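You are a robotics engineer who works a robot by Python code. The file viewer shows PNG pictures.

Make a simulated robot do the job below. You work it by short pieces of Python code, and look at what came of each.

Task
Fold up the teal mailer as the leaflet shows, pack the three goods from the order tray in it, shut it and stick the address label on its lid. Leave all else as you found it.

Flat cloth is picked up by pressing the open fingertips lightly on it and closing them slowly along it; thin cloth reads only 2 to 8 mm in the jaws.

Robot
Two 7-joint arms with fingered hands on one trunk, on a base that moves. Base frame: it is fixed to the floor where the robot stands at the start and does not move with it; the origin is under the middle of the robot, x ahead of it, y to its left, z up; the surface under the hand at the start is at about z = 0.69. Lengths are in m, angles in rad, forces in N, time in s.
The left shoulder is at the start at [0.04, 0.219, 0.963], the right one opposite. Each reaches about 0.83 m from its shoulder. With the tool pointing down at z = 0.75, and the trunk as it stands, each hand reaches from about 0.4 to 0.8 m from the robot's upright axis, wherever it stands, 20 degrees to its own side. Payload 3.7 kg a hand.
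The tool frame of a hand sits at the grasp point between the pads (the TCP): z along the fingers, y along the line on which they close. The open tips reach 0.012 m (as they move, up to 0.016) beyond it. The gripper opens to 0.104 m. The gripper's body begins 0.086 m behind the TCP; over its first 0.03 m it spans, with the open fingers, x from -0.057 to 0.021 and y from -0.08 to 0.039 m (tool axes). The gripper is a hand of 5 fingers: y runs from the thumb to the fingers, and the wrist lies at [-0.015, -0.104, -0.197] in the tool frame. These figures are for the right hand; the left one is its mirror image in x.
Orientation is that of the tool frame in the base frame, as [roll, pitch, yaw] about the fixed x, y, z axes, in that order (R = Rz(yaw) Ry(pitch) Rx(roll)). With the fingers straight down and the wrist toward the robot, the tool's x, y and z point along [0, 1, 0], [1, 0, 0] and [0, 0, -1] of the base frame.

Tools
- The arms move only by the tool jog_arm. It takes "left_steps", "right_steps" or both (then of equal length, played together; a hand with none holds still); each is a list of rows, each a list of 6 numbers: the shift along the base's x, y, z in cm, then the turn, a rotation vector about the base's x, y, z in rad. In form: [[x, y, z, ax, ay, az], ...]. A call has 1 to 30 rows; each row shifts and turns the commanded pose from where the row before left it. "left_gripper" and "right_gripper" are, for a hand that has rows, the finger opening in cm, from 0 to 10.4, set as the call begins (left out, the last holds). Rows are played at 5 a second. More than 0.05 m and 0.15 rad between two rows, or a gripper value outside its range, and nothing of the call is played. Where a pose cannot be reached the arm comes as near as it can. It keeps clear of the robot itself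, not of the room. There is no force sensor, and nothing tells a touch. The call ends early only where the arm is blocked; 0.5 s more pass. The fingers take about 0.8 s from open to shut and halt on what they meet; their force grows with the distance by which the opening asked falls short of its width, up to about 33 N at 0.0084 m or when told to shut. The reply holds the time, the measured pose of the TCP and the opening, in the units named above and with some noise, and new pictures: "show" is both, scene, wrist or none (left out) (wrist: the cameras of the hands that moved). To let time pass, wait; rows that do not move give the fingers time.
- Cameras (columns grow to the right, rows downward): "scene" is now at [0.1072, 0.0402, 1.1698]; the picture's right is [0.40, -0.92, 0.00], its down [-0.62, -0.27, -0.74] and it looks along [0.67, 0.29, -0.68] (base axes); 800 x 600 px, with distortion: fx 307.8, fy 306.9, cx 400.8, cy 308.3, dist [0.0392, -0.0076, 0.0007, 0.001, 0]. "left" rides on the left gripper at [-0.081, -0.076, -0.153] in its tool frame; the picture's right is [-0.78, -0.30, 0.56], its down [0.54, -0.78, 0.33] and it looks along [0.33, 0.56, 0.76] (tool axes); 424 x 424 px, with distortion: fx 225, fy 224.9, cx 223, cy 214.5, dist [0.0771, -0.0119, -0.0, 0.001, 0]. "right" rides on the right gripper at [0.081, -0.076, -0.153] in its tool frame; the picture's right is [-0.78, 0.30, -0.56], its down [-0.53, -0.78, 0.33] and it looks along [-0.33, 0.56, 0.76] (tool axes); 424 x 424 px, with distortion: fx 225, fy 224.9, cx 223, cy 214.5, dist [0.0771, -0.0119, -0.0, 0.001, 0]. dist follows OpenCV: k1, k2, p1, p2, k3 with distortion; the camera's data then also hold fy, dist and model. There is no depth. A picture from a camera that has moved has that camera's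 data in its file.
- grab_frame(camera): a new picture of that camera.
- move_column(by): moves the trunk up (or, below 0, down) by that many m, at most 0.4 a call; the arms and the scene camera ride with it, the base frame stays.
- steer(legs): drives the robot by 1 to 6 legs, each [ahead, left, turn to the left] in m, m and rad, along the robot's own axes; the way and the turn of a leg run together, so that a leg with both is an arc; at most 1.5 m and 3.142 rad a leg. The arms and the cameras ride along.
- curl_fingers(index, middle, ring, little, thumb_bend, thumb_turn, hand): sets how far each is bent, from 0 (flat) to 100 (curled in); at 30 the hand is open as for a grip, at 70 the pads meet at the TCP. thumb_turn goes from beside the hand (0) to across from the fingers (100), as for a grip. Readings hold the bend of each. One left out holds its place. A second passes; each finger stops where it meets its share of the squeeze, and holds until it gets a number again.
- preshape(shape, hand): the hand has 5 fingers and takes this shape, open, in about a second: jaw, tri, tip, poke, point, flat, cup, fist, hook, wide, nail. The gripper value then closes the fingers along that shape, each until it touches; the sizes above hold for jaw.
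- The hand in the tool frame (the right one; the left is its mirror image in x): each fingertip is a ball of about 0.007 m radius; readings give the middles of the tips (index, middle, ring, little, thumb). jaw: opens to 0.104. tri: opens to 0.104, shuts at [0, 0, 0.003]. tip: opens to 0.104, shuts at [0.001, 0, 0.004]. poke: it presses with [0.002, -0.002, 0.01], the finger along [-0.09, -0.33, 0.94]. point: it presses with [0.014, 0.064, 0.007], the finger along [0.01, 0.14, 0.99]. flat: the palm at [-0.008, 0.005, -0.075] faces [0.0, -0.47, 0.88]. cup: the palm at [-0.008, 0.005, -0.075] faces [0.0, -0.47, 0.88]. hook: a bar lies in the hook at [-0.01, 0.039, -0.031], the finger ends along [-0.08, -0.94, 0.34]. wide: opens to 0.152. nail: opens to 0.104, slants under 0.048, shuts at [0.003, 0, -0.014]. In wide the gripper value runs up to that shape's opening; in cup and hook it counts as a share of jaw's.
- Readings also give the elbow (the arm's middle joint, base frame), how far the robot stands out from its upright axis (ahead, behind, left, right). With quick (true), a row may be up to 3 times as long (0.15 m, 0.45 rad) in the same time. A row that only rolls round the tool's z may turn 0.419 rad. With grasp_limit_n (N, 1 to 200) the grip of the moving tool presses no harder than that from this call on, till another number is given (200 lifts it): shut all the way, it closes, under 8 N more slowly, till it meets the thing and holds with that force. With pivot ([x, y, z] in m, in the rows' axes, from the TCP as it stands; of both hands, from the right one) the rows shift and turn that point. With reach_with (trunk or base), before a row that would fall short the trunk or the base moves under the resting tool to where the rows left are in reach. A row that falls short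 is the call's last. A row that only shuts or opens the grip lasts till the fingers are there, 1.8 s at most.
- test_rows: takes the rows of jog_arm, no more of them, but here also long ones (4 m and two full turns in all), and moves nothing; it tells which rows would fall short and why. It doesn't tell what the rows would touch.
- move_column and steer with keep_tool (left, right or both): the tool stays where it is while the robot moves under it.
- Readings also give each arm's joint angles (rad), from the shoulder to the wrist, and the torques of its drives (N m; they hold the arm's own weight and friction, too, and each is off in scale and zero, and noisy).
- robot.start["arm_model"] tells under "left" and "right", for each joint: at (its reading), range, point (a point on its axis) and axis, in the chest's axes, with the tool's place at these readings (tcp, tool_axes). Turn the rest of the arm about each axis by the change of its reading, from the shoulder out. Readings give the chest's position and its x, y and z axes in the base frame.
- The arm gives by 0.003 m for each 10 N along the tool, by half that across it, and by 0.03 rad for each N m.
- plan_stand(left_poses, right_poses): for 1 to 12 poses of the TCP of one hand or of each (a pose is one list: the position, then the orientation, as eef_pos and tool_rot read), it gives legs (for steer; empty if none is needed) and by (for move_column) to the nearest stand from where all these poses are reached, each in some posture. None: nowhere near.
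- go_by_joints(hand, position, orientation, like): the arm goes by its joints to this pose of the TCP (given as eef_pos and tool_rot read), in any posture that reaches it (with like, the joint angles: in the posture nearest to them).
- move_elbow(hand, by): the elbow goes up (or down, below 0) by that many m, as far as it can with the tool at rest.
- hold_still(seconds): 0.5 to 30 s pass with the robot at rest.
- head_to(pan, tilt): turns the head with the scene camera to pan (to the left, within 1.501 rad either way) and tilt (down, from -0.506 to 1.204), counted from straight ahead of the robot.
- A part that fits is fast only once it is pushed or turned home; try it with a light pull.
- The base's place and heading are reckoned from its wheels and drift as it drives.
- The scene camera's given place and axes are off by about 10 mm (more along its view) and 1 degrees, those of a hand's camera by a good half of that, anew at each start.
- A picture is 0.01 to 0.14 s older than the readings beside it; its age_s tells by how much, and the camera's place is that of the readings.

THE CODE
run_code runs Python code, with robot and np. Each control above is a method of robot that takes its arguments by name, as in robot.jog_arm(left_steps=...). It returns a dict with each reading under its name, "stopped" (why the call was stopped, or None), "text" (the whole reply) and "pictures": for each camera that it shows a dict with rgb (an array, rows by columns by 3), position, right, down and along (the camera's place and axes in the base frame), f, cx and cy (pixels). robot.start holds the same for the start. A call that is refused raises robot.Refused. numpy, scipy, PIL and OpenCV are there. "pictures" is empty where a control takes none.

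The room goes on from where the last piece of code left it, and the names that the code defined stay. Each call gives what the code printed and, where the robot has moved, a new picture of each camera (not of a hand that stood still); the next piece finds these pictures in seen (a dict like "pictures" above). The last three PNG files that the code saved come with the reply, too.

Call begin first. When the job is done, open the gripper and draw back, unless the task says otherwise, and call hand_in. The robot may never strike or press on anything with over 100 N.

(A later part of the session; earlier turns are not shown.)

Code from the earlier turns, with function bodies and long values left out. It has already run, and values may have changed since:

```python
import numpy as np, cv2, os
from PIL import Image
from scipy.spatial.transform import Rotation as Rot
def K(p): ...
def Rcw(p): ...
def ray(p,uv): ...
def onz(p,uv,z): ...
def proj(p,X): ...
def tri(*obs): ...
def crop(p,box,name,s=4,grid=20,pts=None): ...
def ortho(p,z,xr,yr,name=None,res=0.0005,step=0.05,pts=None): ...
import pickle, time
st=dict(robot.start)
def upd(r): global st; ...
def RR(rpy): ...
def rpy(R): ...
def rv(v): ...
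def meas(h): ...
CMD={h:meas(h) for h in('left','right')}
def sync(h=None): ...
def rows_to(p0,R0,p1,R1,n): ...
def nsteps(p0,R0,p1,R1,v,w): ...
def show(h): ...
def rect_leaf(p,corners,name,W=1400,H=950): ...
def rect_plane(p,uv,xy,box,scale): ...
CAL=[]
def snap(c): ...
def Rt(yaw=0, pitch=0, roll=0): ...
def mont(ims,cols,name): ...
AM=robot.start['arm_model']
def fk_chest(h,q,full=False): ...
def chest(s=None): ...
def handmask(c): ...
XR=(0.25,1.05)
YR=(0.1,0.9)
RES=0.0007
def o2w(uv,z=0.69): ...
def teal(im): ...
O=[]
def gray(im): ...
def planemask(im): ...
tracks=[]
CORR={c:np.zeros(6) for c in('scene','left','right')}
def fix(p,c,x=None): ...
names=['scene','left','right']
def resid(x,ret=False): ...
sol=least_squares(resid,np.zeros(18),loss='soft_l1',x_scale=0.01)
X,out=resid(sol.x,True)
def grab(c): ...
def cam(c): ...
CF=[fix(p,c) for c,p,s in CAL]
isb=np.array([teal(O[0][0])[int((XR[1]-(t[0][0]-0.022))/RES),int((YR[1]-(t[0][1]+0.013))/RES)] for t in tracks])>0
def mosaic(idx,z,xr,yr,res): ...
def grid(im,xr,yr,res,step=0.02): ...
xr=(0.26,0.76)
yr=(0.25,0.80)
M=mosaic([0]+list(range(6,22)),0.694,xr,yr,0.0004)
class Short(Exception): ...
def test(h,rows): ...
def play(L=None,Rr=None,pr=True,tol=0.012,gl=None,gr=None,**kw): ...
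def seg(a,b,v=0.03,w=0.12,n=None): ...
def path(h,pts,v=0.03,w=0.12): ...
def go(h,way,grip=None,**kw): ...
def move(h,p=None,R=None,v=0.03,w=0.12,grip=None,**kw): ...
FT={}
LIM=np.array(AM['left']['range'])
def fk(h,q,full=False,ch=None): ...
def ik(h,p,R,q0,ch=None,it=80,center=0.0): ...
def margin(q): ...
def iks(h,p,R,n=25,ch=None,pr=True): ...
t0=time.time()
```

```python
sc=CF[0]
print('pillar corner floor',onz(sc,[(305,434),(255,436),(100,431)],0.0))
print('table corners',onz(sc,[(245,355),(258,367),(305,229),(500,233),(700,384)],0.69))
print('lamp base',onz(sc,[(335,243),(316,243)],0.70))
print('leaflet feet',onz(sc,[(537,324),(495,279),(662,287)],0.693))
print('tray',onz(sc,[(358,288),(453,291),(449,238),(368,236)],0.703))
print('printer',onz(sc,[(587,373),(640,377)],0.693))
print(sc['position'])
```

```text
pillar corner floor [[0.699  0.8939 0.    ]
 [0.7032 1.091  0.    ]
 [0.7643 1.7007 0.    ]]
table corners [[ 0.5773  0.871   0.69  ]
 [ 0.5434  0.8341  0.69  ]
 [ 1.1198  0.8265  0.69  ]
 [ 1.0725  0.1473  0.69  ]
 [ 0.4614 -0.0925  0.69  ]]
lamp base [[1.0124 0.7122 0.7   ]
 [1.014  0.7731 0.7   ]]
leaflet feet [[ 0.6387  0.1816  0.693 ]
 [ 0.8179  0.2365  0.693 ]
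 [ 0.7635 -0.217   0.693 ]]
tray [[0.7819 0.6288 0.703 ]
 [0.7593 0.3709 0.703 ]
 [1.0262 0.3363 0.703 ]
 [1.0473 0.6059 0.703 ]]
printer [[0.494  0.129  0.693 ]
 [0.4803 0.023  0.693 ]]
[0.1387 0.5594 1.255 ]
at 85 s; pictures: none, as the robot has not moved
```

```python
def gbj(h,p,R,like=None):
    a=dict(hand=h,position=[float(x) for x in p],orientation=[float(x) for x in rpy(R)])
    if like is not None: a['like']=[float(x) for x in like]
    r=upd(robot.go_by_joints(**a)); CMD[h]=(np.array(p,float),R); show(h); sync(h); return r
upd(robot.preshape(shape='jaw',hand='right'))
move('right',[0.44,0.28,1.05],Rt(0.2,0.3))
q,e=ik('right',[0.44,0.28,1.05],Rt(0.2,0.3),[1.5,0.9,-1.2,2.1,1.3,-1.3,0.8],center=0.3); print(q,e)
gbj('right',[0.44,0.28,1.05],Rt(0.2,0.3),q)
move('left',[0.44,0.80,1.05],Rt(-0.2,0.2))
q,e=ik('left',[0.45,0.78,1.05],Rt(-0.3,0.2),[1.5,0.9,-1.2,2.1,1.3,-1.3,0.8],center=0.3); print(q,e)
r=gbj('left',[0.45,0.78,1.05],Rt(-0.3,0.2),q); print(r['text'])
```

```text
right t 87.7 pos [0.4428 0.2779 1.0525] err mm [ 2.8 -2.1  2.5] rot err [ 0.    -0.001 -0.003] open 0.1013 q [1.707, 1.356, -1.15, 2.227, -1.78, 1.232, -2.454]
[ 1.6401  1.3457 -1.0841  2.2438  1.3434 -1.2487  0.6989] 2.7956989011415206e-16
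right t 92.3 pos [0.4401 0.2801 1.0494] err mm [ 0.1  0.1 -0.6] rot err [ 0.001 -0.001  0.003] open 0.1013 q [1.531, 1.346, -0.976, 2.246, 1.333, -1.258, 0.684]
left t 93.8 pos [0.4411 0.7973 1.0492] err mm [ 1.1 -2.7 -0.8] rot err [0.002 0.005 0.   ] open 0.1036 q [-0.188, 1.976, 0.665, 2.271, 1.541, -1.045, 0.901]
[ 1.819   1.2581 -1.2132  2.2322  1.423  -1.3678  0.7703] 1.4293580622437097e-16
left t 98.4 pos [0.4504 0.7807 1.048 ] err mm [ 0.4  0.7 -2. ] rot err [0.    0.001 0.003] open 0.1036 q [1.36, 1.183, -0.745, 2.274, 1.312, -1.508, 0.759]
t: 98.4
left_eef_pos: [0.4504, 0.7807, 1.048]
left_tool_rot: [2.943, 0.0, 1.274]
left_opening: 0.1036
left_shape: jaw
left_bend: [30.0, 30.0, 30.0, 30.0, 30.0, 97.0]
left_fingertips: [[-0.0057, 0.0574, 0.0026], [0.0117, 0.0589, 0.0038], [0.0285, 0.0604, -0.0002], [0.0425, 0.0568, -0.0186], [0.0, -0.0581, 0.0017]]
left_joint angles: [1.36, 1.183, -0.745, 2.274, 1.312, -1.508, 0.759]
left_joint torques: [9.39, 1.34, 5.7, -1.54, -0.58, 0.59, 0.1]
left_elbow: [0.2157, 1.061, 1.0745]
right_eef_pos: [0.4404, 0.2797, 1.0501]
right_tool_rot: [2.843, 0.002, 1.775]
right_opening: 0.1013
right_shape: jaw
right_bend: [31.0, 30.0, 30.0, 31.0, 30.0, 97.0]
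right_fingertips: [[0.0064, 0.058, 0.004], [-0.0112, 0.0587, 0.0036], [-0.0284, 0.0586, -0.0001], [-0.0428, 0.0566, -0.0185], [0.0003, -0.06, 0.0021]]
right_joint angles: [1.302, 1.328, -0.764, 2.269, 1.286, -1.281, 0.679]
right_joint torques: [7.37, 2.57, 5.86, -1.16, -0.72, 0.77, 0.01]
right_elbow: [0.1185, 0.0363, 1.0742]
trunk travel left (down, up): [-0.301, 0.171]
robot x, y, heading: [0.0149, 0.5675, -0.054]
stands out: [0.511, 0.389, 0.583, 0.597]
chest position: [0.0153, 0.565, 1.0845]
chest axes: [[0.9986, -0.0521, -0.0007], [0.0521, 0.9986, 0.0001], [0.0007, -0.0002, 1.0]]
head pan, tilt: [-0.002, 0.801]
at 98 s; pictures: scene, right, left
```

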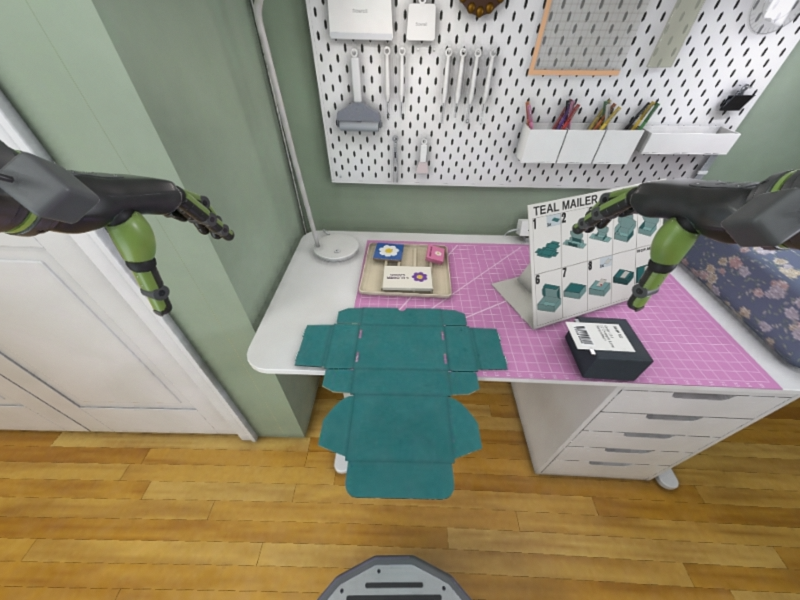

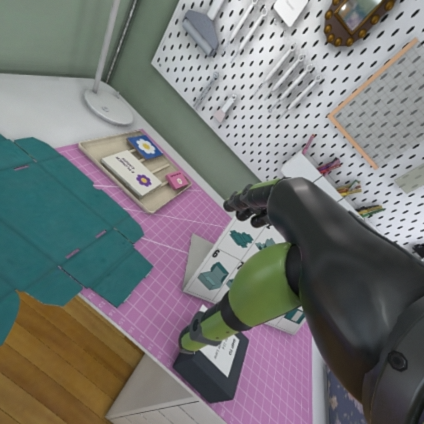

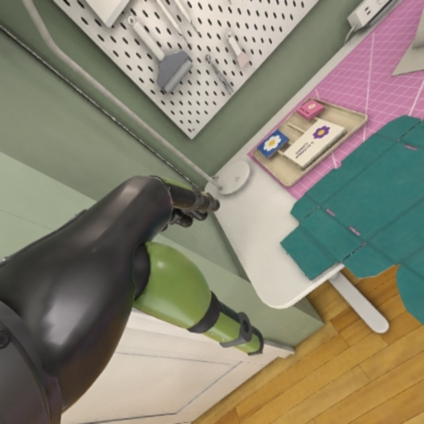

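```python
move('left',[0.42,0.90,1.05],Rt(-0.1,0.1))
Rs=rv([0,0.45,0])@Rt(1.5)
move('right',[0.44,0.42,1.05],Rt(1.0)); move('right',[0.42,0.62,1.0],Rs)
def tool_view(p,h,x0=0.0,ext=(-0.14,0.13,-0.22,0.04),res=0.0005,pose=None):
    P,R=pose or meas(h)
    ys=np.arange(ext[0],ext[1],res); zs=np.arange(ext[2],ext[3],res); Y,Z=np.meshgrid(ys,zs)
    X=np.stack([np.full_like(Y,x0),Y,Z],-1).reshape(-1,3)@R.T+P
    uv=proj(p,X).astype(np.float32).reshape(Y.shape+(2,))
    im=cv2.remap(p['rgb'],uv[...,0],uv[...,1],cv2.INTER_CUBIC).copy()
    im=(255*(im/255.)**0.6).astype(np.uint8)
    for y in np.arange(-0.12,0.13,0.02):
        for z in np.arange(-0.2,0.04,0.02): cv2.drawMarker(im,(int((y-ext[0])/res),int((z-ext[2])/res)),(255,0,0),cv2.MARKER_CROSS,9 if abs(y)<1e-6 or abs(z)<1e-6 else 3,1)
    for f in st[h+'_fingertips']: cv2.circle(im,(int((f[1]-ext[0])/res),int((f[2]-ext[2])/res)),int(0.007/res),(0,255,255),1)
    return im
def shape(h,s,wait=0.8):
    upd(robot.preshape(shape=s,hand=h)); upd(robot.hold_still(seconds=max(wait,0.5)))
def grip(h,o,n=1,**kw):
    return go(h,[CMD[h]]*n,grip=o,pr=False,**kw)
ims=[]; TIPS={}
for s,o in [('jaw',None),('jaw',0),('flat',None),('point',None),('poke',None),('hook',None),('nail',3.0),('nail',0),('tip',0)]:
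    shape('right',s)
    if o is not None: grip('right',o,4)
    p=grab('scene'); im=tool_view(p,'right'); cv2.putText(im,f'{s} {o}',(5,20),0,0.7,(255,255,0),2); ims.append(im)
    TIPS[(s,o)]=np.array(st['right_fingertips']); print(s,o,st['right_bend'],st['right_fingertips'])
mont(ims,3,'a.png')
```

```text
left t 100.4 pos [0.4192 0.9005 1.0551] err mm [-0.8  0.5  5.1] rot err [ 0.002 -0.004 -0.01 ] open 0.1036 q [1.337, 1.517, -0.667, 2.176, 1.517, -1.511, 0.595]
right t 103.1 pos [0.4395 0.4197 1.05  ] err mm [-0.5 -0.3  0. ] rot err [ 0.002  0.002 -0.003] open 0.1013 q [1.524, 0.756, -0.864, 1.868, 1.691, -1.58, 0.093]
right t 105.1 pos [0.4204 0.6211 1.0005] err mm [0.4 1.1 0.5] rot err [-0.008 -0.006 -0.002] open 0.1013 q [1.456, 0.131, -1.002, 1.307, 1.897, -1.616, -0.155]
jaw None [31.0, 30.0, 30.0, 31.0, 30.0, 97.0] [[0.0064, 0.058, 0.004], [-0.0112, 0.0587, 0.0036], [-0.0284, 0.0586, -0.0001], [-0.0428, 0.0566, -0.0185], [0.0003, -0.06, 0.0021]]
jaw 0 [70.0, 71.0, 71.0, 71.0, 75.0, 100.0] [[0.0062, 0.0046, 0.0046], [-0.0074, 0.0026, 0.003], [-0.0272, 0.0035, 0.0003], [-0.0438, 0.0061, -0.0118], [0.0002, -0.0003, -0.0003]]
flat None [0.0, 0.0, 0.0, 0.0, 32.0, 0.0] [[0.0117, 0.0958, -0.0251], [-0.0113, 0.1061, -0.0187], [-0.0335, 0.0969, -0.0247], [-0.055, 0.0755, -0.0366], [0.0409, 0.0555, -0.047]]
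point None [29.0, 100.0, 100.0, 100.0, 98.0, 87.0] [[0.0144, 0.0621, -0.0002], [-0.0103, -0.0072, -0.0571], [-0.025, -0.0097, -0.0615], [-0.0372, -0.0099, -0.0664], [0.0175, 0.0298, -0.027]]
poke None [71.0, 93.0, 95.0, 96.0, 100.0, 99.0] [[0.0018, 0.0, 0.0035], [-0.0085, -0.0035, -0.0471], [-0.0261, -0.0063, -0.0547], [-0.0375, -0.009, -0.0617], [0.0071, -0.0043, -0.0415]]
hook None [59.0, 53.0, 58.0, 67.0, 77.0, 13.0] [[0.0085, 0.0324, -0.0157], [-0.0102, 0.0369, -0.0099], [-0.0283, 0.0302, -0.0146], [-0.0465, 0.0206, -0.0294], [0.0503, 0.0486, -0.0418]]
nail 3.0 [70.0, 93.0, 95.0, 96.0, 50.0, 100.0] [[0.0016, 0.0224, -0.0138], [-0.0083, -0.0048, -0.0473], [-0.0243, -0.0072, -0.0544], [-0.0354, -0.0087, -0.061], [0.0022, -0.0234, -0.0151]]
nail 0 [76.0, 93.0, 95.0, 96.0, 50.0, 100.0] [[0.0039, 0.0068, -0.0131], [-0.0083, -0.0048, -0.0473], [-0.0243, -0.0072, -0.0544], [-0.0363, -0.0084, -0.0617], [0.002, -0.022, -0.0146]]
tip 0 [79.0, 96.0, 99.0, 100.0, 79.0, 100.0] [[0.0064, -0.0224, -0.0088], [-0.009, -0.0007, -0.0528], [-0.0253, -0.0082, -0.0626], [-0.0363, -0.0086, -0.0674], [-0.0065, 0.0112, -0.006]]
at 141 s; pictures: scene, right, left, a.png
```

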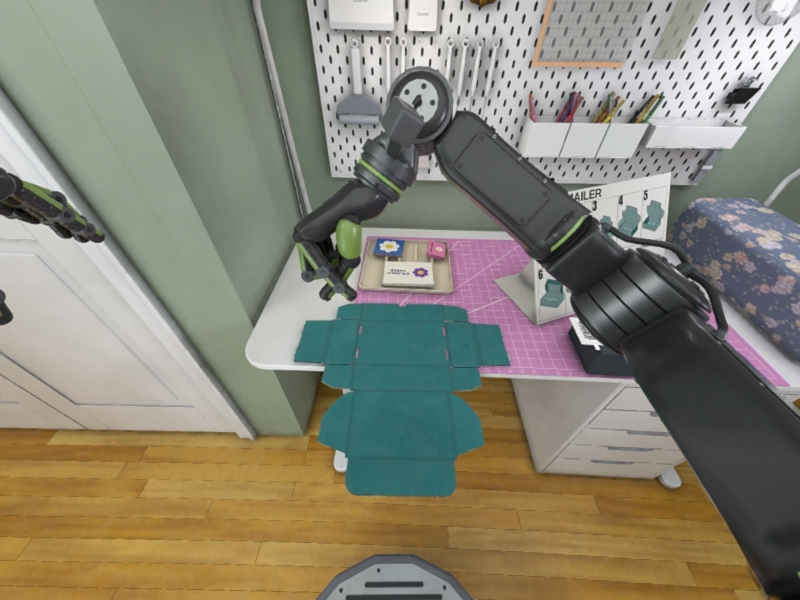

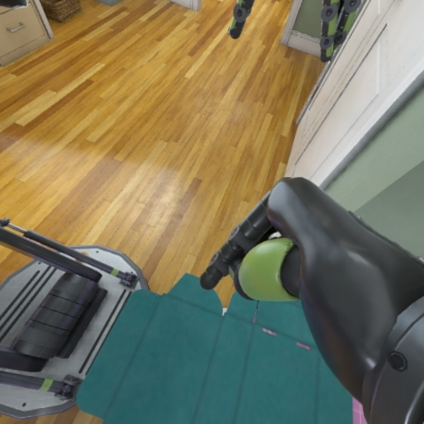

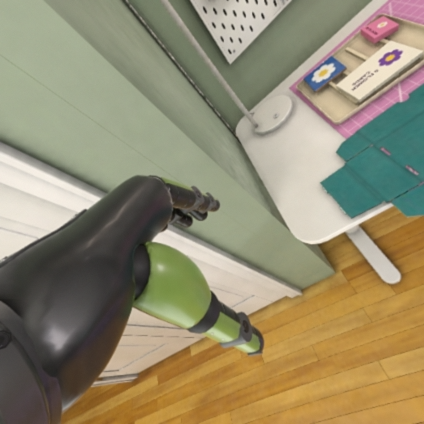

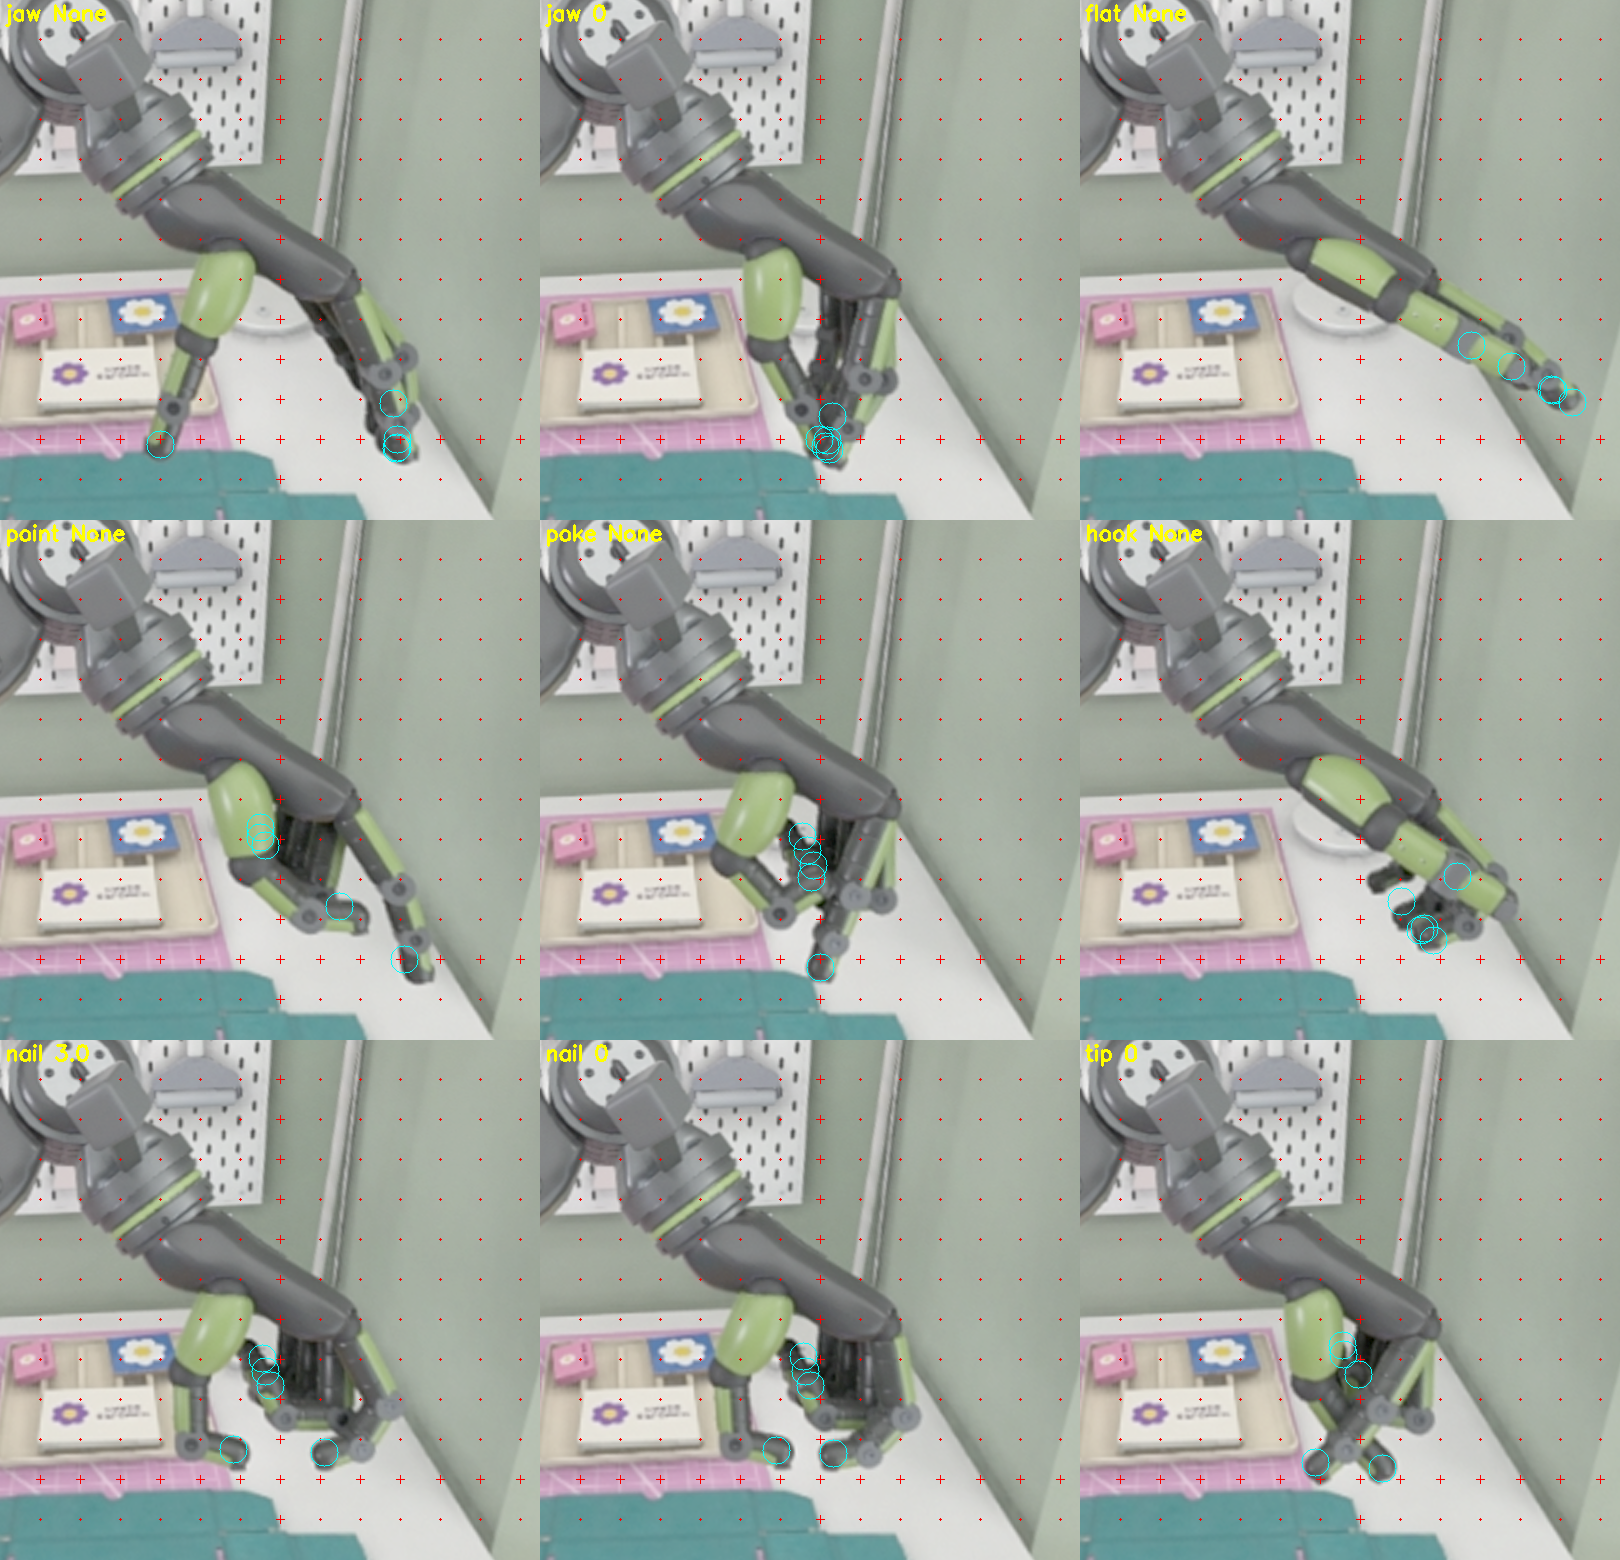

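```python
shape('right','jaw'); move('right',[0.44,0.42,1.05],Rt(1.0)); move('right',[0.44,0.32,1.02],Rt(0.3))
BOX=dict(c=np.array([0.601,0.520,0.6945]),yaw=-0.068)
def Bm(box=None):
    b=box or BOX; return np.array(b['c']),rv([0,0,b['yaw']])
def B(u,v,w=0,box=None):
    c,R=Bm(box); return c+R@np.array([u,v,w],float)
def toB(P,box=None):
    c,R=Bm(box); return (np.array(P)-c)@R
HU,HV=0.0672,0.1075
def sym(pts): return pts+[(u,-v) for u,v in pts[::-1]]
PAN={ # name: (parent, hinge point, outward dir, polygon)
'base':(None,None,None,sym([(-HU,HV),(HU,HV)])),
'F':('base',(HU,0),(1,0),[(HU,0.105),(0.1295,0.105),(0.1295,0.010),(0.1225,0.007),(0.120,0),(0.1225,-0.007),(0.1295,-0.010),(0.1295,-0.105),(HU,-0.105)]),
'K':('base',(-HU,0),(-1,0),sym([(-HU,0.105),(-0.131,0.105)])),
'lid':('K',(-0.131,0),(-1,0),sym([(-0.131,0.0985),(-0.2605,0.0985)])),
'tuck':('lid',(-0.2605,0),(-1,0),sym([(-0.2605,0.093),(-0.299,0.093),(-0.312,0.088),(-0.318,0.074)]))}
for s,n in((1,'L'),(-1,'R')):
    f=lambda pts:[(u,s*v) for u,v in pts]
    PAN['eF'+n]=('F',(0,s*0.105),(0,s),f([(0.070,0.105),(0.1275,0.105),(0.126,0.141),(0.112,0.167),(0.070,0.167)]))
    PAN['eK'+n]=('K',(0,s*0.105),(0,s),f([(-0.070,0.105),(-0.128,0.105),(-0.125,0.141),(-0.111,0.167),(-0.070,0.167)]))
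    PAN['S'+n]=('base',(0,s*HV),(0,s),f([(-0.068,HV),(0.068,HV),(0.068,0.1715),(-0.068,0.1715)]))
    PAN['T'+n]=('S'+n,(0,s*0.1715),(0,s),f([(-0.064,0.1715),(0.064,0.1715),(0.064,0.1785),(-0.064,0.1785)]))
    PAN['I'+n]=('T'+n,(0,s*0.1785),(0,s),f([(-0.064,0.1785),(0.064,0.1785),(0.061,0.2385),(-0.061,0.2385)]))
    PAN['d'+n]=('lid',(0,s*0.0985),(0,s),f([(-0.133,0.0985),(-0.136,0.112),(-0.146,0.125),(-0.187,0.1515),(-0.234,0.1515),(-0.254,0.0985)]))
ANG={k:0.0 for k in PAN}   # degrees
def frames(ang=None,box=None):
    a=dict(ANG); a.update(ang or {}); T={}
    def g(k):
        if k in T: return T[k]
        par,hp,od,_=PAN[k]
        if par is None: c,R=Bm(box); T[k]=(R,c); return T[k]
        Rp,tp=g(par); ax=np.cross([od[0],od[1],0],[0,0,1.]); Ri=rv(ax*np.radians(a[k])); h=np.array([hp[0],hp[1],0.])
        T[k]=(Rp@Ri,Rp@(h-Ri@h)+tp); return T[k]
    for k in PAN: g(k)
    return T
def PP(k,u,v,w=0,ang=None,box=None):
    R,t=frames(ang,box)[k]; return R@np.array([u,v,w],float)+t
def polys(ang=None,box=None):
    T=frames(ang,box); return {k:np.c_[np.array(PAN[k][3]),np.zeros(len(PAN[k][3]))]@T[k][0].T+T[k][1] for k in PAN}
def infront(p,X): 
    c=(np.array(X).reshape(-1,3)-p['position'])@Rcw(p).T; return (c[:,2]>0.02)&(np.hypot(c[:,0],c[:,1])<1.8*c[:,2])
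def overlay(p,box4,name=None,s=4,ang=None,box=None,only=None,model=True,gam=0.75,pts=None,grid=20):
    x0,y0,x1,y1=box4
    q=dict(p); q['rgb']=(255*(p['rgb']/255.)**gam).astype(np.uint8)
    im=crop(q,box4,'/tmp/_t.png',s,grid)
    if model:
        for k,P in polys(ang,box).items():
            if only and k not in only: continue
            for a,b in zip(P,np.roll(P,-1,0)):
                n=max(2,int(np.linalg.norm(a-b)/0.004)); Xs=np.linspace(a,b,n); Xs=Xs[infront(p,Xs)]
                if len(Xs):
                    for u,v in proj(p,Xs): cv2.circle(im,(int((u-x0+.5)*s),int((v-y0+.5)*s)),1,(255,230,0),-1)
    if pts is not None:
        for u,v in proj(p,pts): cv2.circle(im,(int((u-x0+.5)*s),int((v-y0+.5)*s)),4,(255,0,0),1)
    if name: Image.fromarray(im).save(name)
    return im
overlay(CF[0],(285,295,520,505),'a.png',5); overlay(CF[7],(0,0,260,380),'b.png',3); overlay(CF[16],(170,60,424,424),'c.png',3);
```

```text
right t 144.6 pos [0.4421 0.4194 1.0511] err mm [ 2.1 -0.6  1.1] rot err [-0.     0.    -0.006] open 0.0973 q [1.532, 0.752, -0.869, 1.852, 1.693, -1.581, 0.084]
right t 146.6 pos [0.4391 0.3185 1.0204] err mm [-0.9 -1.5  0.4] rot err [-0.002 -0.    -0.002] open 0.0973 q [1.503, 1.054, -0.92, 2.082, 1.435, -1.592, 0.627]
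at 147 s; pictures: scene, right, b.png, _t.png, c.png
```

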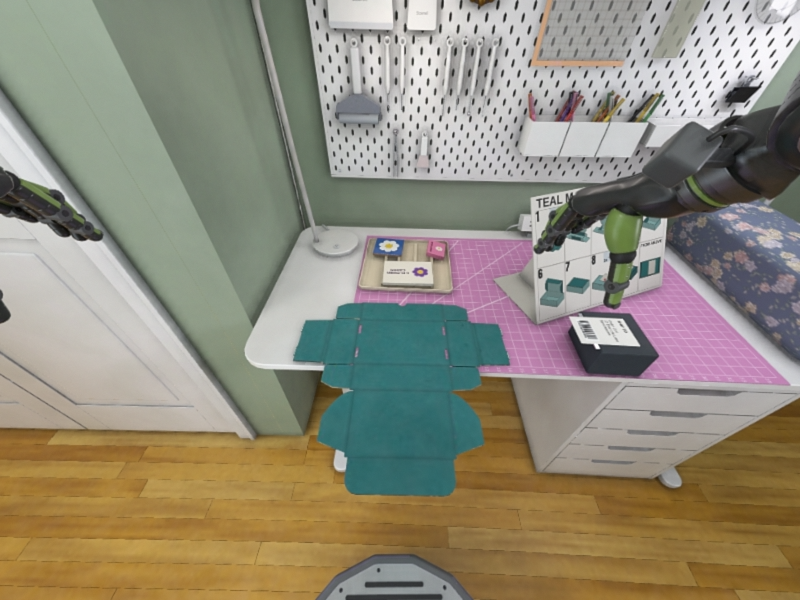

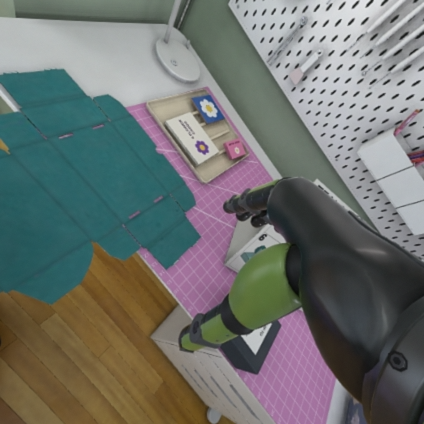

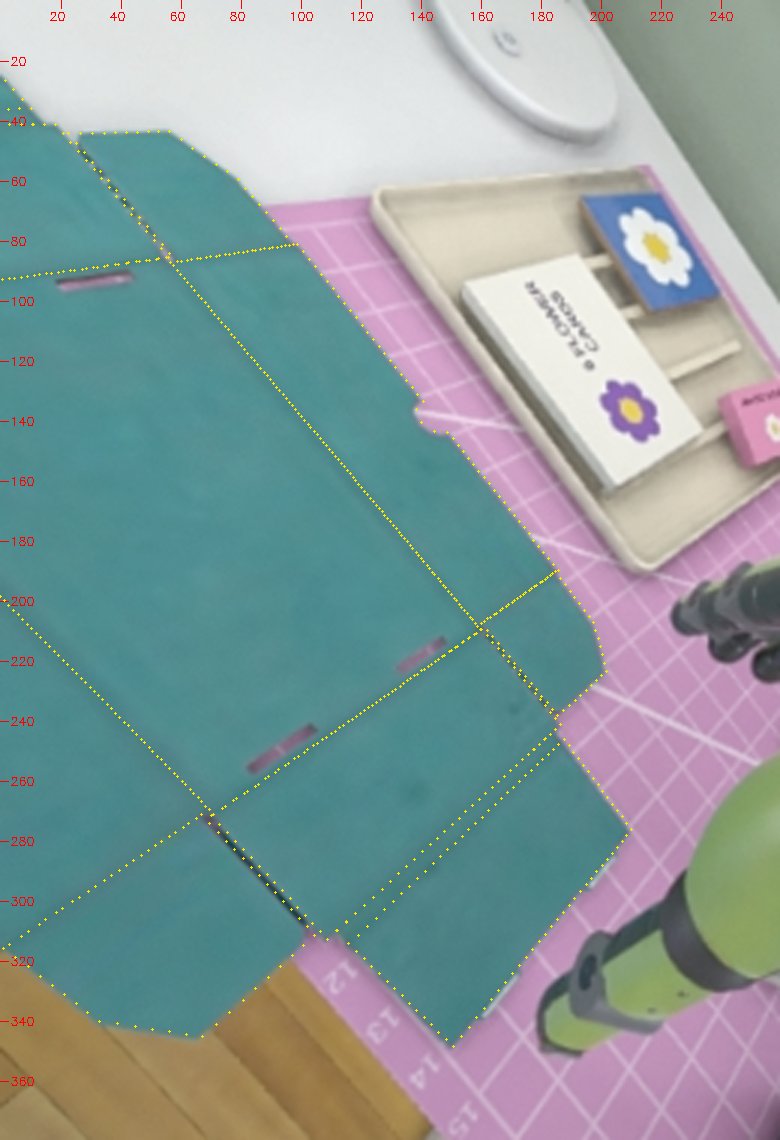

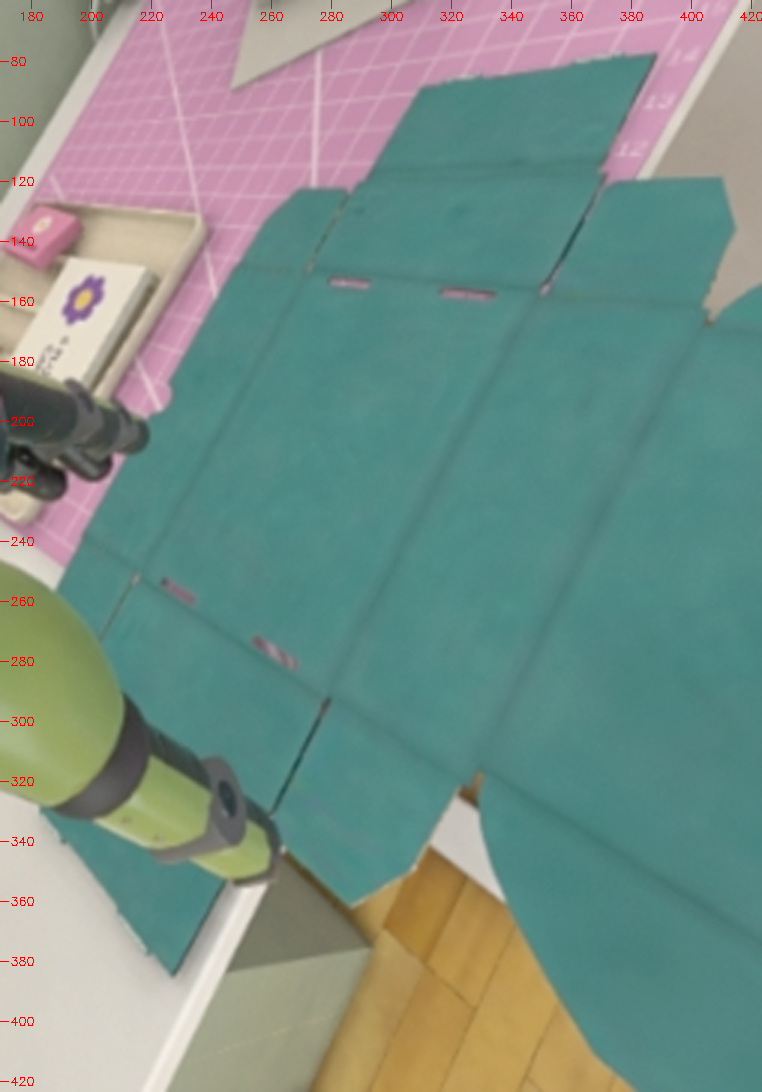

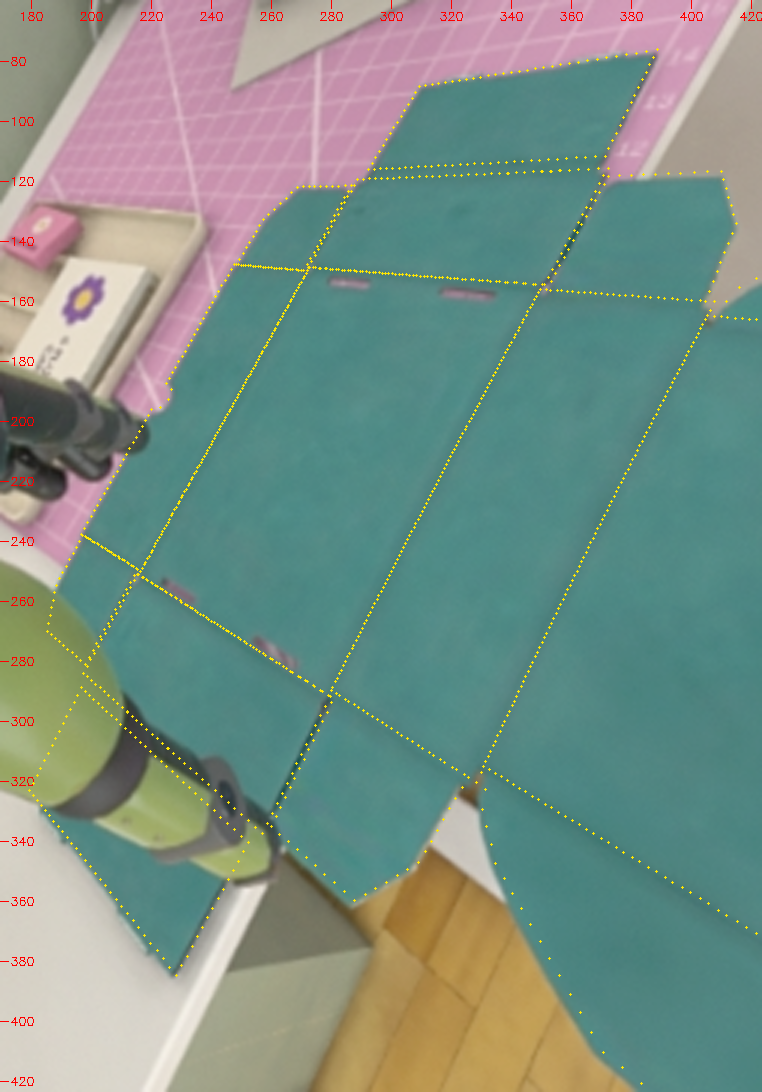

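```python
def crop(p,box,name,s=4,grid=20,pts=None):
    x0,y0,x1,y1=box
    im=p['rgb'][y0:y1,x0:x1]
    im=cv2.resize(im,None,fx=s,fy=s,interpolation=cv2.INTER_CUBIC).copy()
    if grid:
        for x in range((x0//grid+1)*grid,x1,grid):
            X=int((x-x0+.5)*s); cv2.line(im,(X,0),(X,8),(255,0,0),1); cv2.putText(im,str(x),(X-12,20),0,0.4,(255,0,0),1)
        for y in range((y0//grid+1)*grid,y1,grid):
            Y=int((y-y0+.5)*s); cv2.line(im,(0,Y),(8,Y),(255,0,0),1); cv2.putText(im,str(y),(10,Y+4),0,0.4,(255,0,0),1)
    if pts is not None:
        for u,v in pts: cv2.circle(im,(int((u-x0+.5)*s),int((v-y0+.5)*s)),3,(255,255,0),1)
    if name and not name.startswith('/tmp'): Image.fromarray(im).save(name)
    return im
MCP=np.array([[0.004,0.033,-0.078],[-0.011,0.034,-0.079],[-0.024,0.030,-0.082],[-0.036,0.022,-0.086]])
FL=[(0.046,0.026,0.015),(0.050,0.029,0.015),(0.047,0.027,0.015),(0.040,0.023,0.014)]
def chain(m,t,L,side=1,kc=0.6):
    d=t-m; D=np.linalg.norm(d); e=d/D
    n=np.cross([1.,0,0],e)*-1*side; n/=np.linalg.norm(n)+1e-9   # dorsal direction
    best=None
    for b in np.linspace(0,2.0,41):
        a=np.array([0,b,b*(1+kc)]); P=np.cumsum(np.c_[np.cos(a),-np.sin(a)]*np.array(L)[:,None],0)
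        er=abs(np.linalg.norm(P[-1])-D)
        if best is None or er<best[0]: best=(er,P)
    P=best[1]; th=-np.arctan2(P[-1,1],P[-1,0]); P=P@np.array([[np.cos(th),np.sin(th)],[-np.sin(th),np.cos(th)]])*D/np.linalg.norm(P[-1])
    return [m]+[m+e*x+n*y for x,y in P]
def tipsR(h,tips=None):
    t=np.array(st[h+'_fingertips'] if tips is None else tips,float).copy()
    if tips is None and h=='left': t[:,0]*=-1
    return t
_hc={}
def handspheres(tr):
    key=np.round(tr,4).tobytes()
    if key in _hc: return _hc[key]
    C=[];Wp=np.array([-0.015,-0.104,-0.197])
    def cap(n,a,b,r,r2=None):
        a=np.array(a,float);b=np.array(b,float);k=max(1,int(np.ceil(np.linalg.norm(a-b)/(0.7*r))))
        for s_ in np.linspace(0,1,k+1): C.append((n,a+(b-a)*s_,r+((r2 or r)-r)*s_))
    cap('wrist',Wp,Wp,0.055); cap('flange',Wp,(-0.015,-0.068,-0.148),0.036)
    for x in(-0.04,-0.017,0.005): cap('palm',(x,-0.042,-0.118),(x,0.024,-0.084),0.016)
    cap('cam',(0.081,-0.08,-0.162),(0.081,-0.08,-0.162),0.026); cap('cam',(0.081,-0.08,-0.17),(0.02,-0.10,-0.19),0.012)
    for i,n in enumerate(['idx','mid','ring','lit']):
        c=chain(MCP[i],tr[i],FL[i]); cap(n,c[0],c[1],0.009); cap(n,c[1],c[2],0.008); cap(n+'T',c[2],c[3],0.0075)
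    c=chain(np.array([0.002,-0.022,-0.097]),tr[4],(0.050,0.034,0.020),-1,1.0); cap('thb',c[0],c[1],0.016,0.013); cap('thb',c[1],c[2],0.009); cap('thbT',c[2],c[3],0.0078)
    _hc[key]=([c[0] for c in C],np.array([c[1] for c in C]),np.array([c[2] for c in C])); return _hc[key]
def spheres(h,pose,tr=None,q=None):
    n,c,r=handspheres(tipsR(h) if tr is None else np.array(tr)); c=c.copy()
    if h=='left': c[:,0]*=-1
    c=c@pose[1].T+np.array(pose[0]); n=list(n)
    if q is not None:
        pts=fk(h,q,True)[2]; fa=np.linspace(pts[3],pts[5],9)[:-1]; ua=np.linspace(pts[1],pts[3],7)
        c=np.r_[c,fa,ua]; r=np.r_[r,[0.052]*8,[0.06]*7]; n+=['fore']*8+['upper']*7
    return n,c,r
def obb(c,h,R=np.eye(3)): return (np.array(c,float),np.array(h,float),R)
Rz=lambda a: rv([0,0,a])
TY=-0.078
ENV={'desk':obb(np.array([0.519,0.52,0.678])+Rz(TY)@[0.29,-0.50,0],(0.29,0.85,0.0135),Rz(TY)),
 'wall':obb((1.2,1.85,1),(0.5,0.98,2),Rz(0)),
 'tray':obb((0.903,0.486,0.70),(0.135,0.133,0.012),Rz(TY)),
 'goods':obb((0.90,0.48,0.72),(0.11,0.11,0.015),Rz(TY)),
 'printer':obb((0.555,0.07,0.725),(0.07,0.06,0.035),Rz(TY)),
 'label':obb((0.555,0.11,0.76),(0.04,0.06,0.003),Rz(TY)),
 'leaf':obb((0.77,0.005,0.82),(0.01,0.21,0.15),Rz(0.30)@rv([0,0.48,0])),
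 'leaffoot':obb((0.79,0.01,0.70),(0.095,0.21,0.01),Rz(0.30)),
 'lamp':obb((1.013,0.775,1.0),(0.03,0.03,0.4))}
def d_obb(c,o):
    x=np.abs((c-o[0])@o[2])-o[1]; return np.linalg.norm(np.maximum(x,0),axis=1)+np.minimum(x.max(1),0)
def d_poly(c,k,T):
    R,t=T[k]; x=(c-t)@R; P=np.array(PAN[k][3]); Q=np.roll(P,-1,0); e=Q-P
    w=x[:,None,:2]-P[None]; s_=np.clip((w*e).sum(-1)/(e*e).sum(-1),0,1); de=np.linalg.norm(w-s_[...,None]*e,axis=-1).min(1)
    cond=((P[None,:,1]>x[:,None,1])!=(Q[None,:,1]>x[:,None,1]))&(x[:,None,0]<P[None,:,0]+e[None,:,0]*(x[:,None,1]-P[None,:,1])/(e[None,:,1]+1e-12))
    ins=cond.sum(1)%2==1; return np.hypot(np.where(ins,0,de),x[:,2])-0.001
def clear(h,pose,tr=None,q=None,ang=None,box=None,other=None,thr=0.012,skip=()):
    n,c,r=spheres(h,pose,tr,q); out={}
    def rec(k,d):
        for i in np.where(d<thr)[0]:
            kk=n[i]+'~'+k; out[kk]=min(out.get(kk,9),d[i])
    for k,o in ENV.items():
        if k not in skip: rec(k,d_obb(c,o)-r)
    if 'box' not in skip:
        T=frames(ang,box)
        for k in PAN:
            if k not in skip: rec(k,d_poly(c,k,T)-r)
    if other is not None:
        n2,c2,r2=other; D=np.linalg.norm(c[:,None]-c2[None],axis=-1)-r[:,None]-r2[None]-0.015; rec('OTHER',D.min(1))
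    return out
def oth(h): return 'left' if h=='right' else 'right'
def cur(h): return spheres(h,meas(h),None,st[h+'_joint angles'])
def check(h,way,tr=None,angs=None,box=None,other='cur',thr=0.008,q0=None,skip=(),pr=True):
    q=np.array(st[h+'_joint angles'] if q0 is None else q0); res={}; mm=9; me=0
    if isinstance(other,str): other=cur(oth(h))
    for i,w in enumerate(way):
        q,e=ik(h,w[0],w[1],q,it=14,center=0.1); mm=min(mm,margin(q)); me=max(me,e)
        o=other[i] if isinstance(other,list) else other
        for k,d in clear(h,w,tr,q,angs[i] if isinstance(angs,list) else angs,box,o,thr,skip).items():
            if k not in res or d<res[k][0]: res[k]=(d,i)
    if pr: print(h,'n',len(way),'margin %.2f ikerr %.4f'%(mm,me),{k:(round(d*1000),i) for k,(d,i) in sorted(res.items(),key=lambda x:x[1][0])})
    return res,q
def tipw(h,i=None):
    p,R=meas(h); t=np.array(st[h+'_fingertips'])@R.T+p; return t if i is None else t[i]
def at(h,P,R,tip): # pose that puts tool-frame point tip (right-hand coordinates) at P
    t=np.array(tip,float).copy()
    if h=='left': t[0]*=-1
    return (np.array(P,float)-R@t,R)
sc=grab('scene'); im=sc['rgb'].copy()
for h in('left','right'):
    n,c,r=cur(h); ok=infront(sc,c)
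    for cc,rr in zip(c[ok],r[ok]):
        u,v=proj(sc,cc)[0]; cv2.circle(im,(int(u),int(v)),int(rr*sc['f']/((cc-sc['position'])@sc['along'])),(255,255,0),1)
for k,o in ENV.items():
    if k=='wall': continue
    cs=np.array([[a,b,c] for a in(-1,1) for b in(-1,1) for c in(-1,1)])*o[1]@o[2].T+o[0]
    for i in range(8):
        for j in(1,2,4):
            if i&j==0:
                Xs=np.linspace(cs[i],cs[i|j],20); Xs=Xs[infront(sc,Xs)]
                if len(Xs)>1: cv2.polylines(im,[proj(sc,Xs).astype(np.int32)],False,(255,0,0),1)
Image.fromarray(cv2.resize(im,None,fx=1.7,fy=1.7)).save('a.png')
```

```text
at 149 s; pictures: a.png
```

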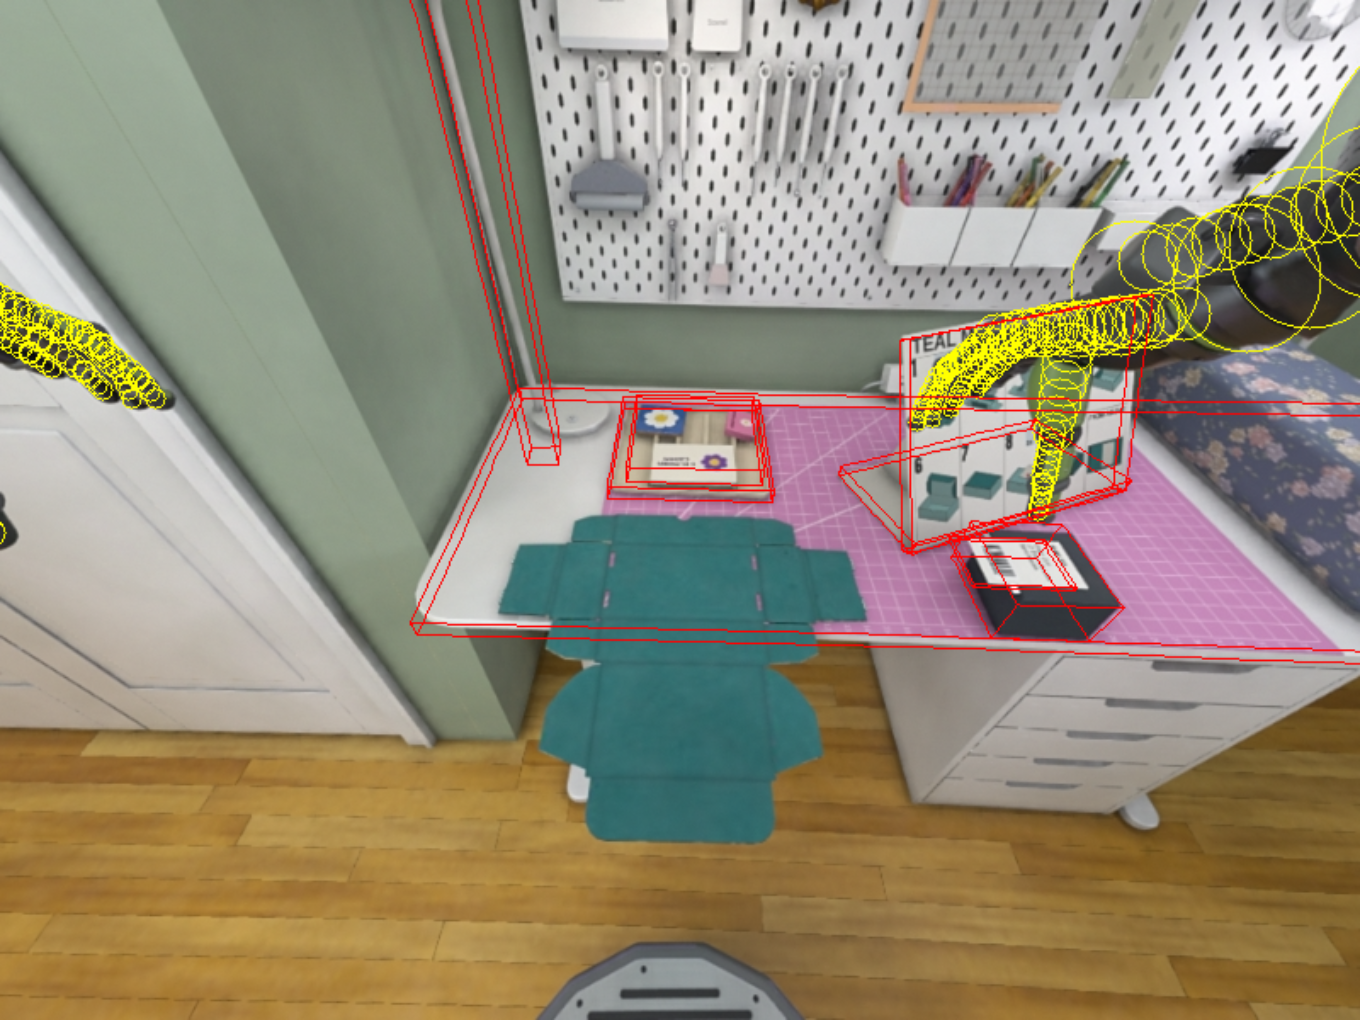

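```python
def force(h,s=None):
    s=s or st
    P,Q,pts,ax=fk(h,s[h+'_joint angles'],True); J=np.cross(ax,P-pts)
    w=np.array([1,1,1,1,2,2,2.])
    return np.linalg.lstsq(J*w[:,None],np.array(s[h+'_joint torques'])*w,rcond=None)[0]   # force the arm exerts (incl. gravity offset)
shape('left','poke'); shape('right','nail'); grip('right',3.0,4)
upd(robot.curl_fingers(thumb_bend=100,thumb_turn=100,hand='right')); upd(robot.hold_still(seconds=1.0))
print(st['right_bend'],st['right_fingertips']); print(st['left_bend'],st['left_fingertips'])
POKE=np.array([0.002,0.0,0.0035])
RL=Rt(BOX['yaw']-1.3,0.3)
holdL=at('left',B(0.0,0.06,0.0075),RL,tipsR('left')[0])
_,ql=check('left',path('left',[(holdL[0]+[0,0,0.12],RL),holdL]))
RRn=Rt(BOX['yaw'])
NT=tipsR('right')[0]
way=[at('right',B(HU+0.066*np.cos(a),-0.045,0.010+0.060*np.sin(a)),RRn,NT) for a in np.radians(np.arange(0,100,10))]
check('right',path('right',[(way[0][0]+[0,0,0.1],RRn)])+way,other=spheres('left',holdL,None,ql),skip=('F',));
```

```text
[69.0, 93.0, 95.0, 96.0, 100.0, 92.0] [[0.0016, 0.0223, -0.0137], [-0.0084, -0.0033, -0.0472], [-0.0249, -0.0073, -0.0548], [-0.0368, -0.0092, -0.0618], [0.0111, 0.0362, -0.0329]]
[71.0, 93.0, 95.0, 96.0, 100.0, 100.0] [[-0.0017, 0.0012, 0.0032], [0.0091, -0.0029, -0.047], [0.0245, -0.0065, -0.0549], [0.037, -0.0084, -0.0607], [-0.0061, -0.0028, -0.0413]]
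left n 19 margin 0.34 ikerr 0.0000 {'idxT~base': (-1, 18), 'idxT~desk': (3, 18)}
right n 23 margin 0.41 ikerr 0.0000 {'idx~tray': (5, 13), 'idxT~desk': (5, 13), 'idx~desk': (8, 13)}
at 160 s; pictures: scene, right, left
```

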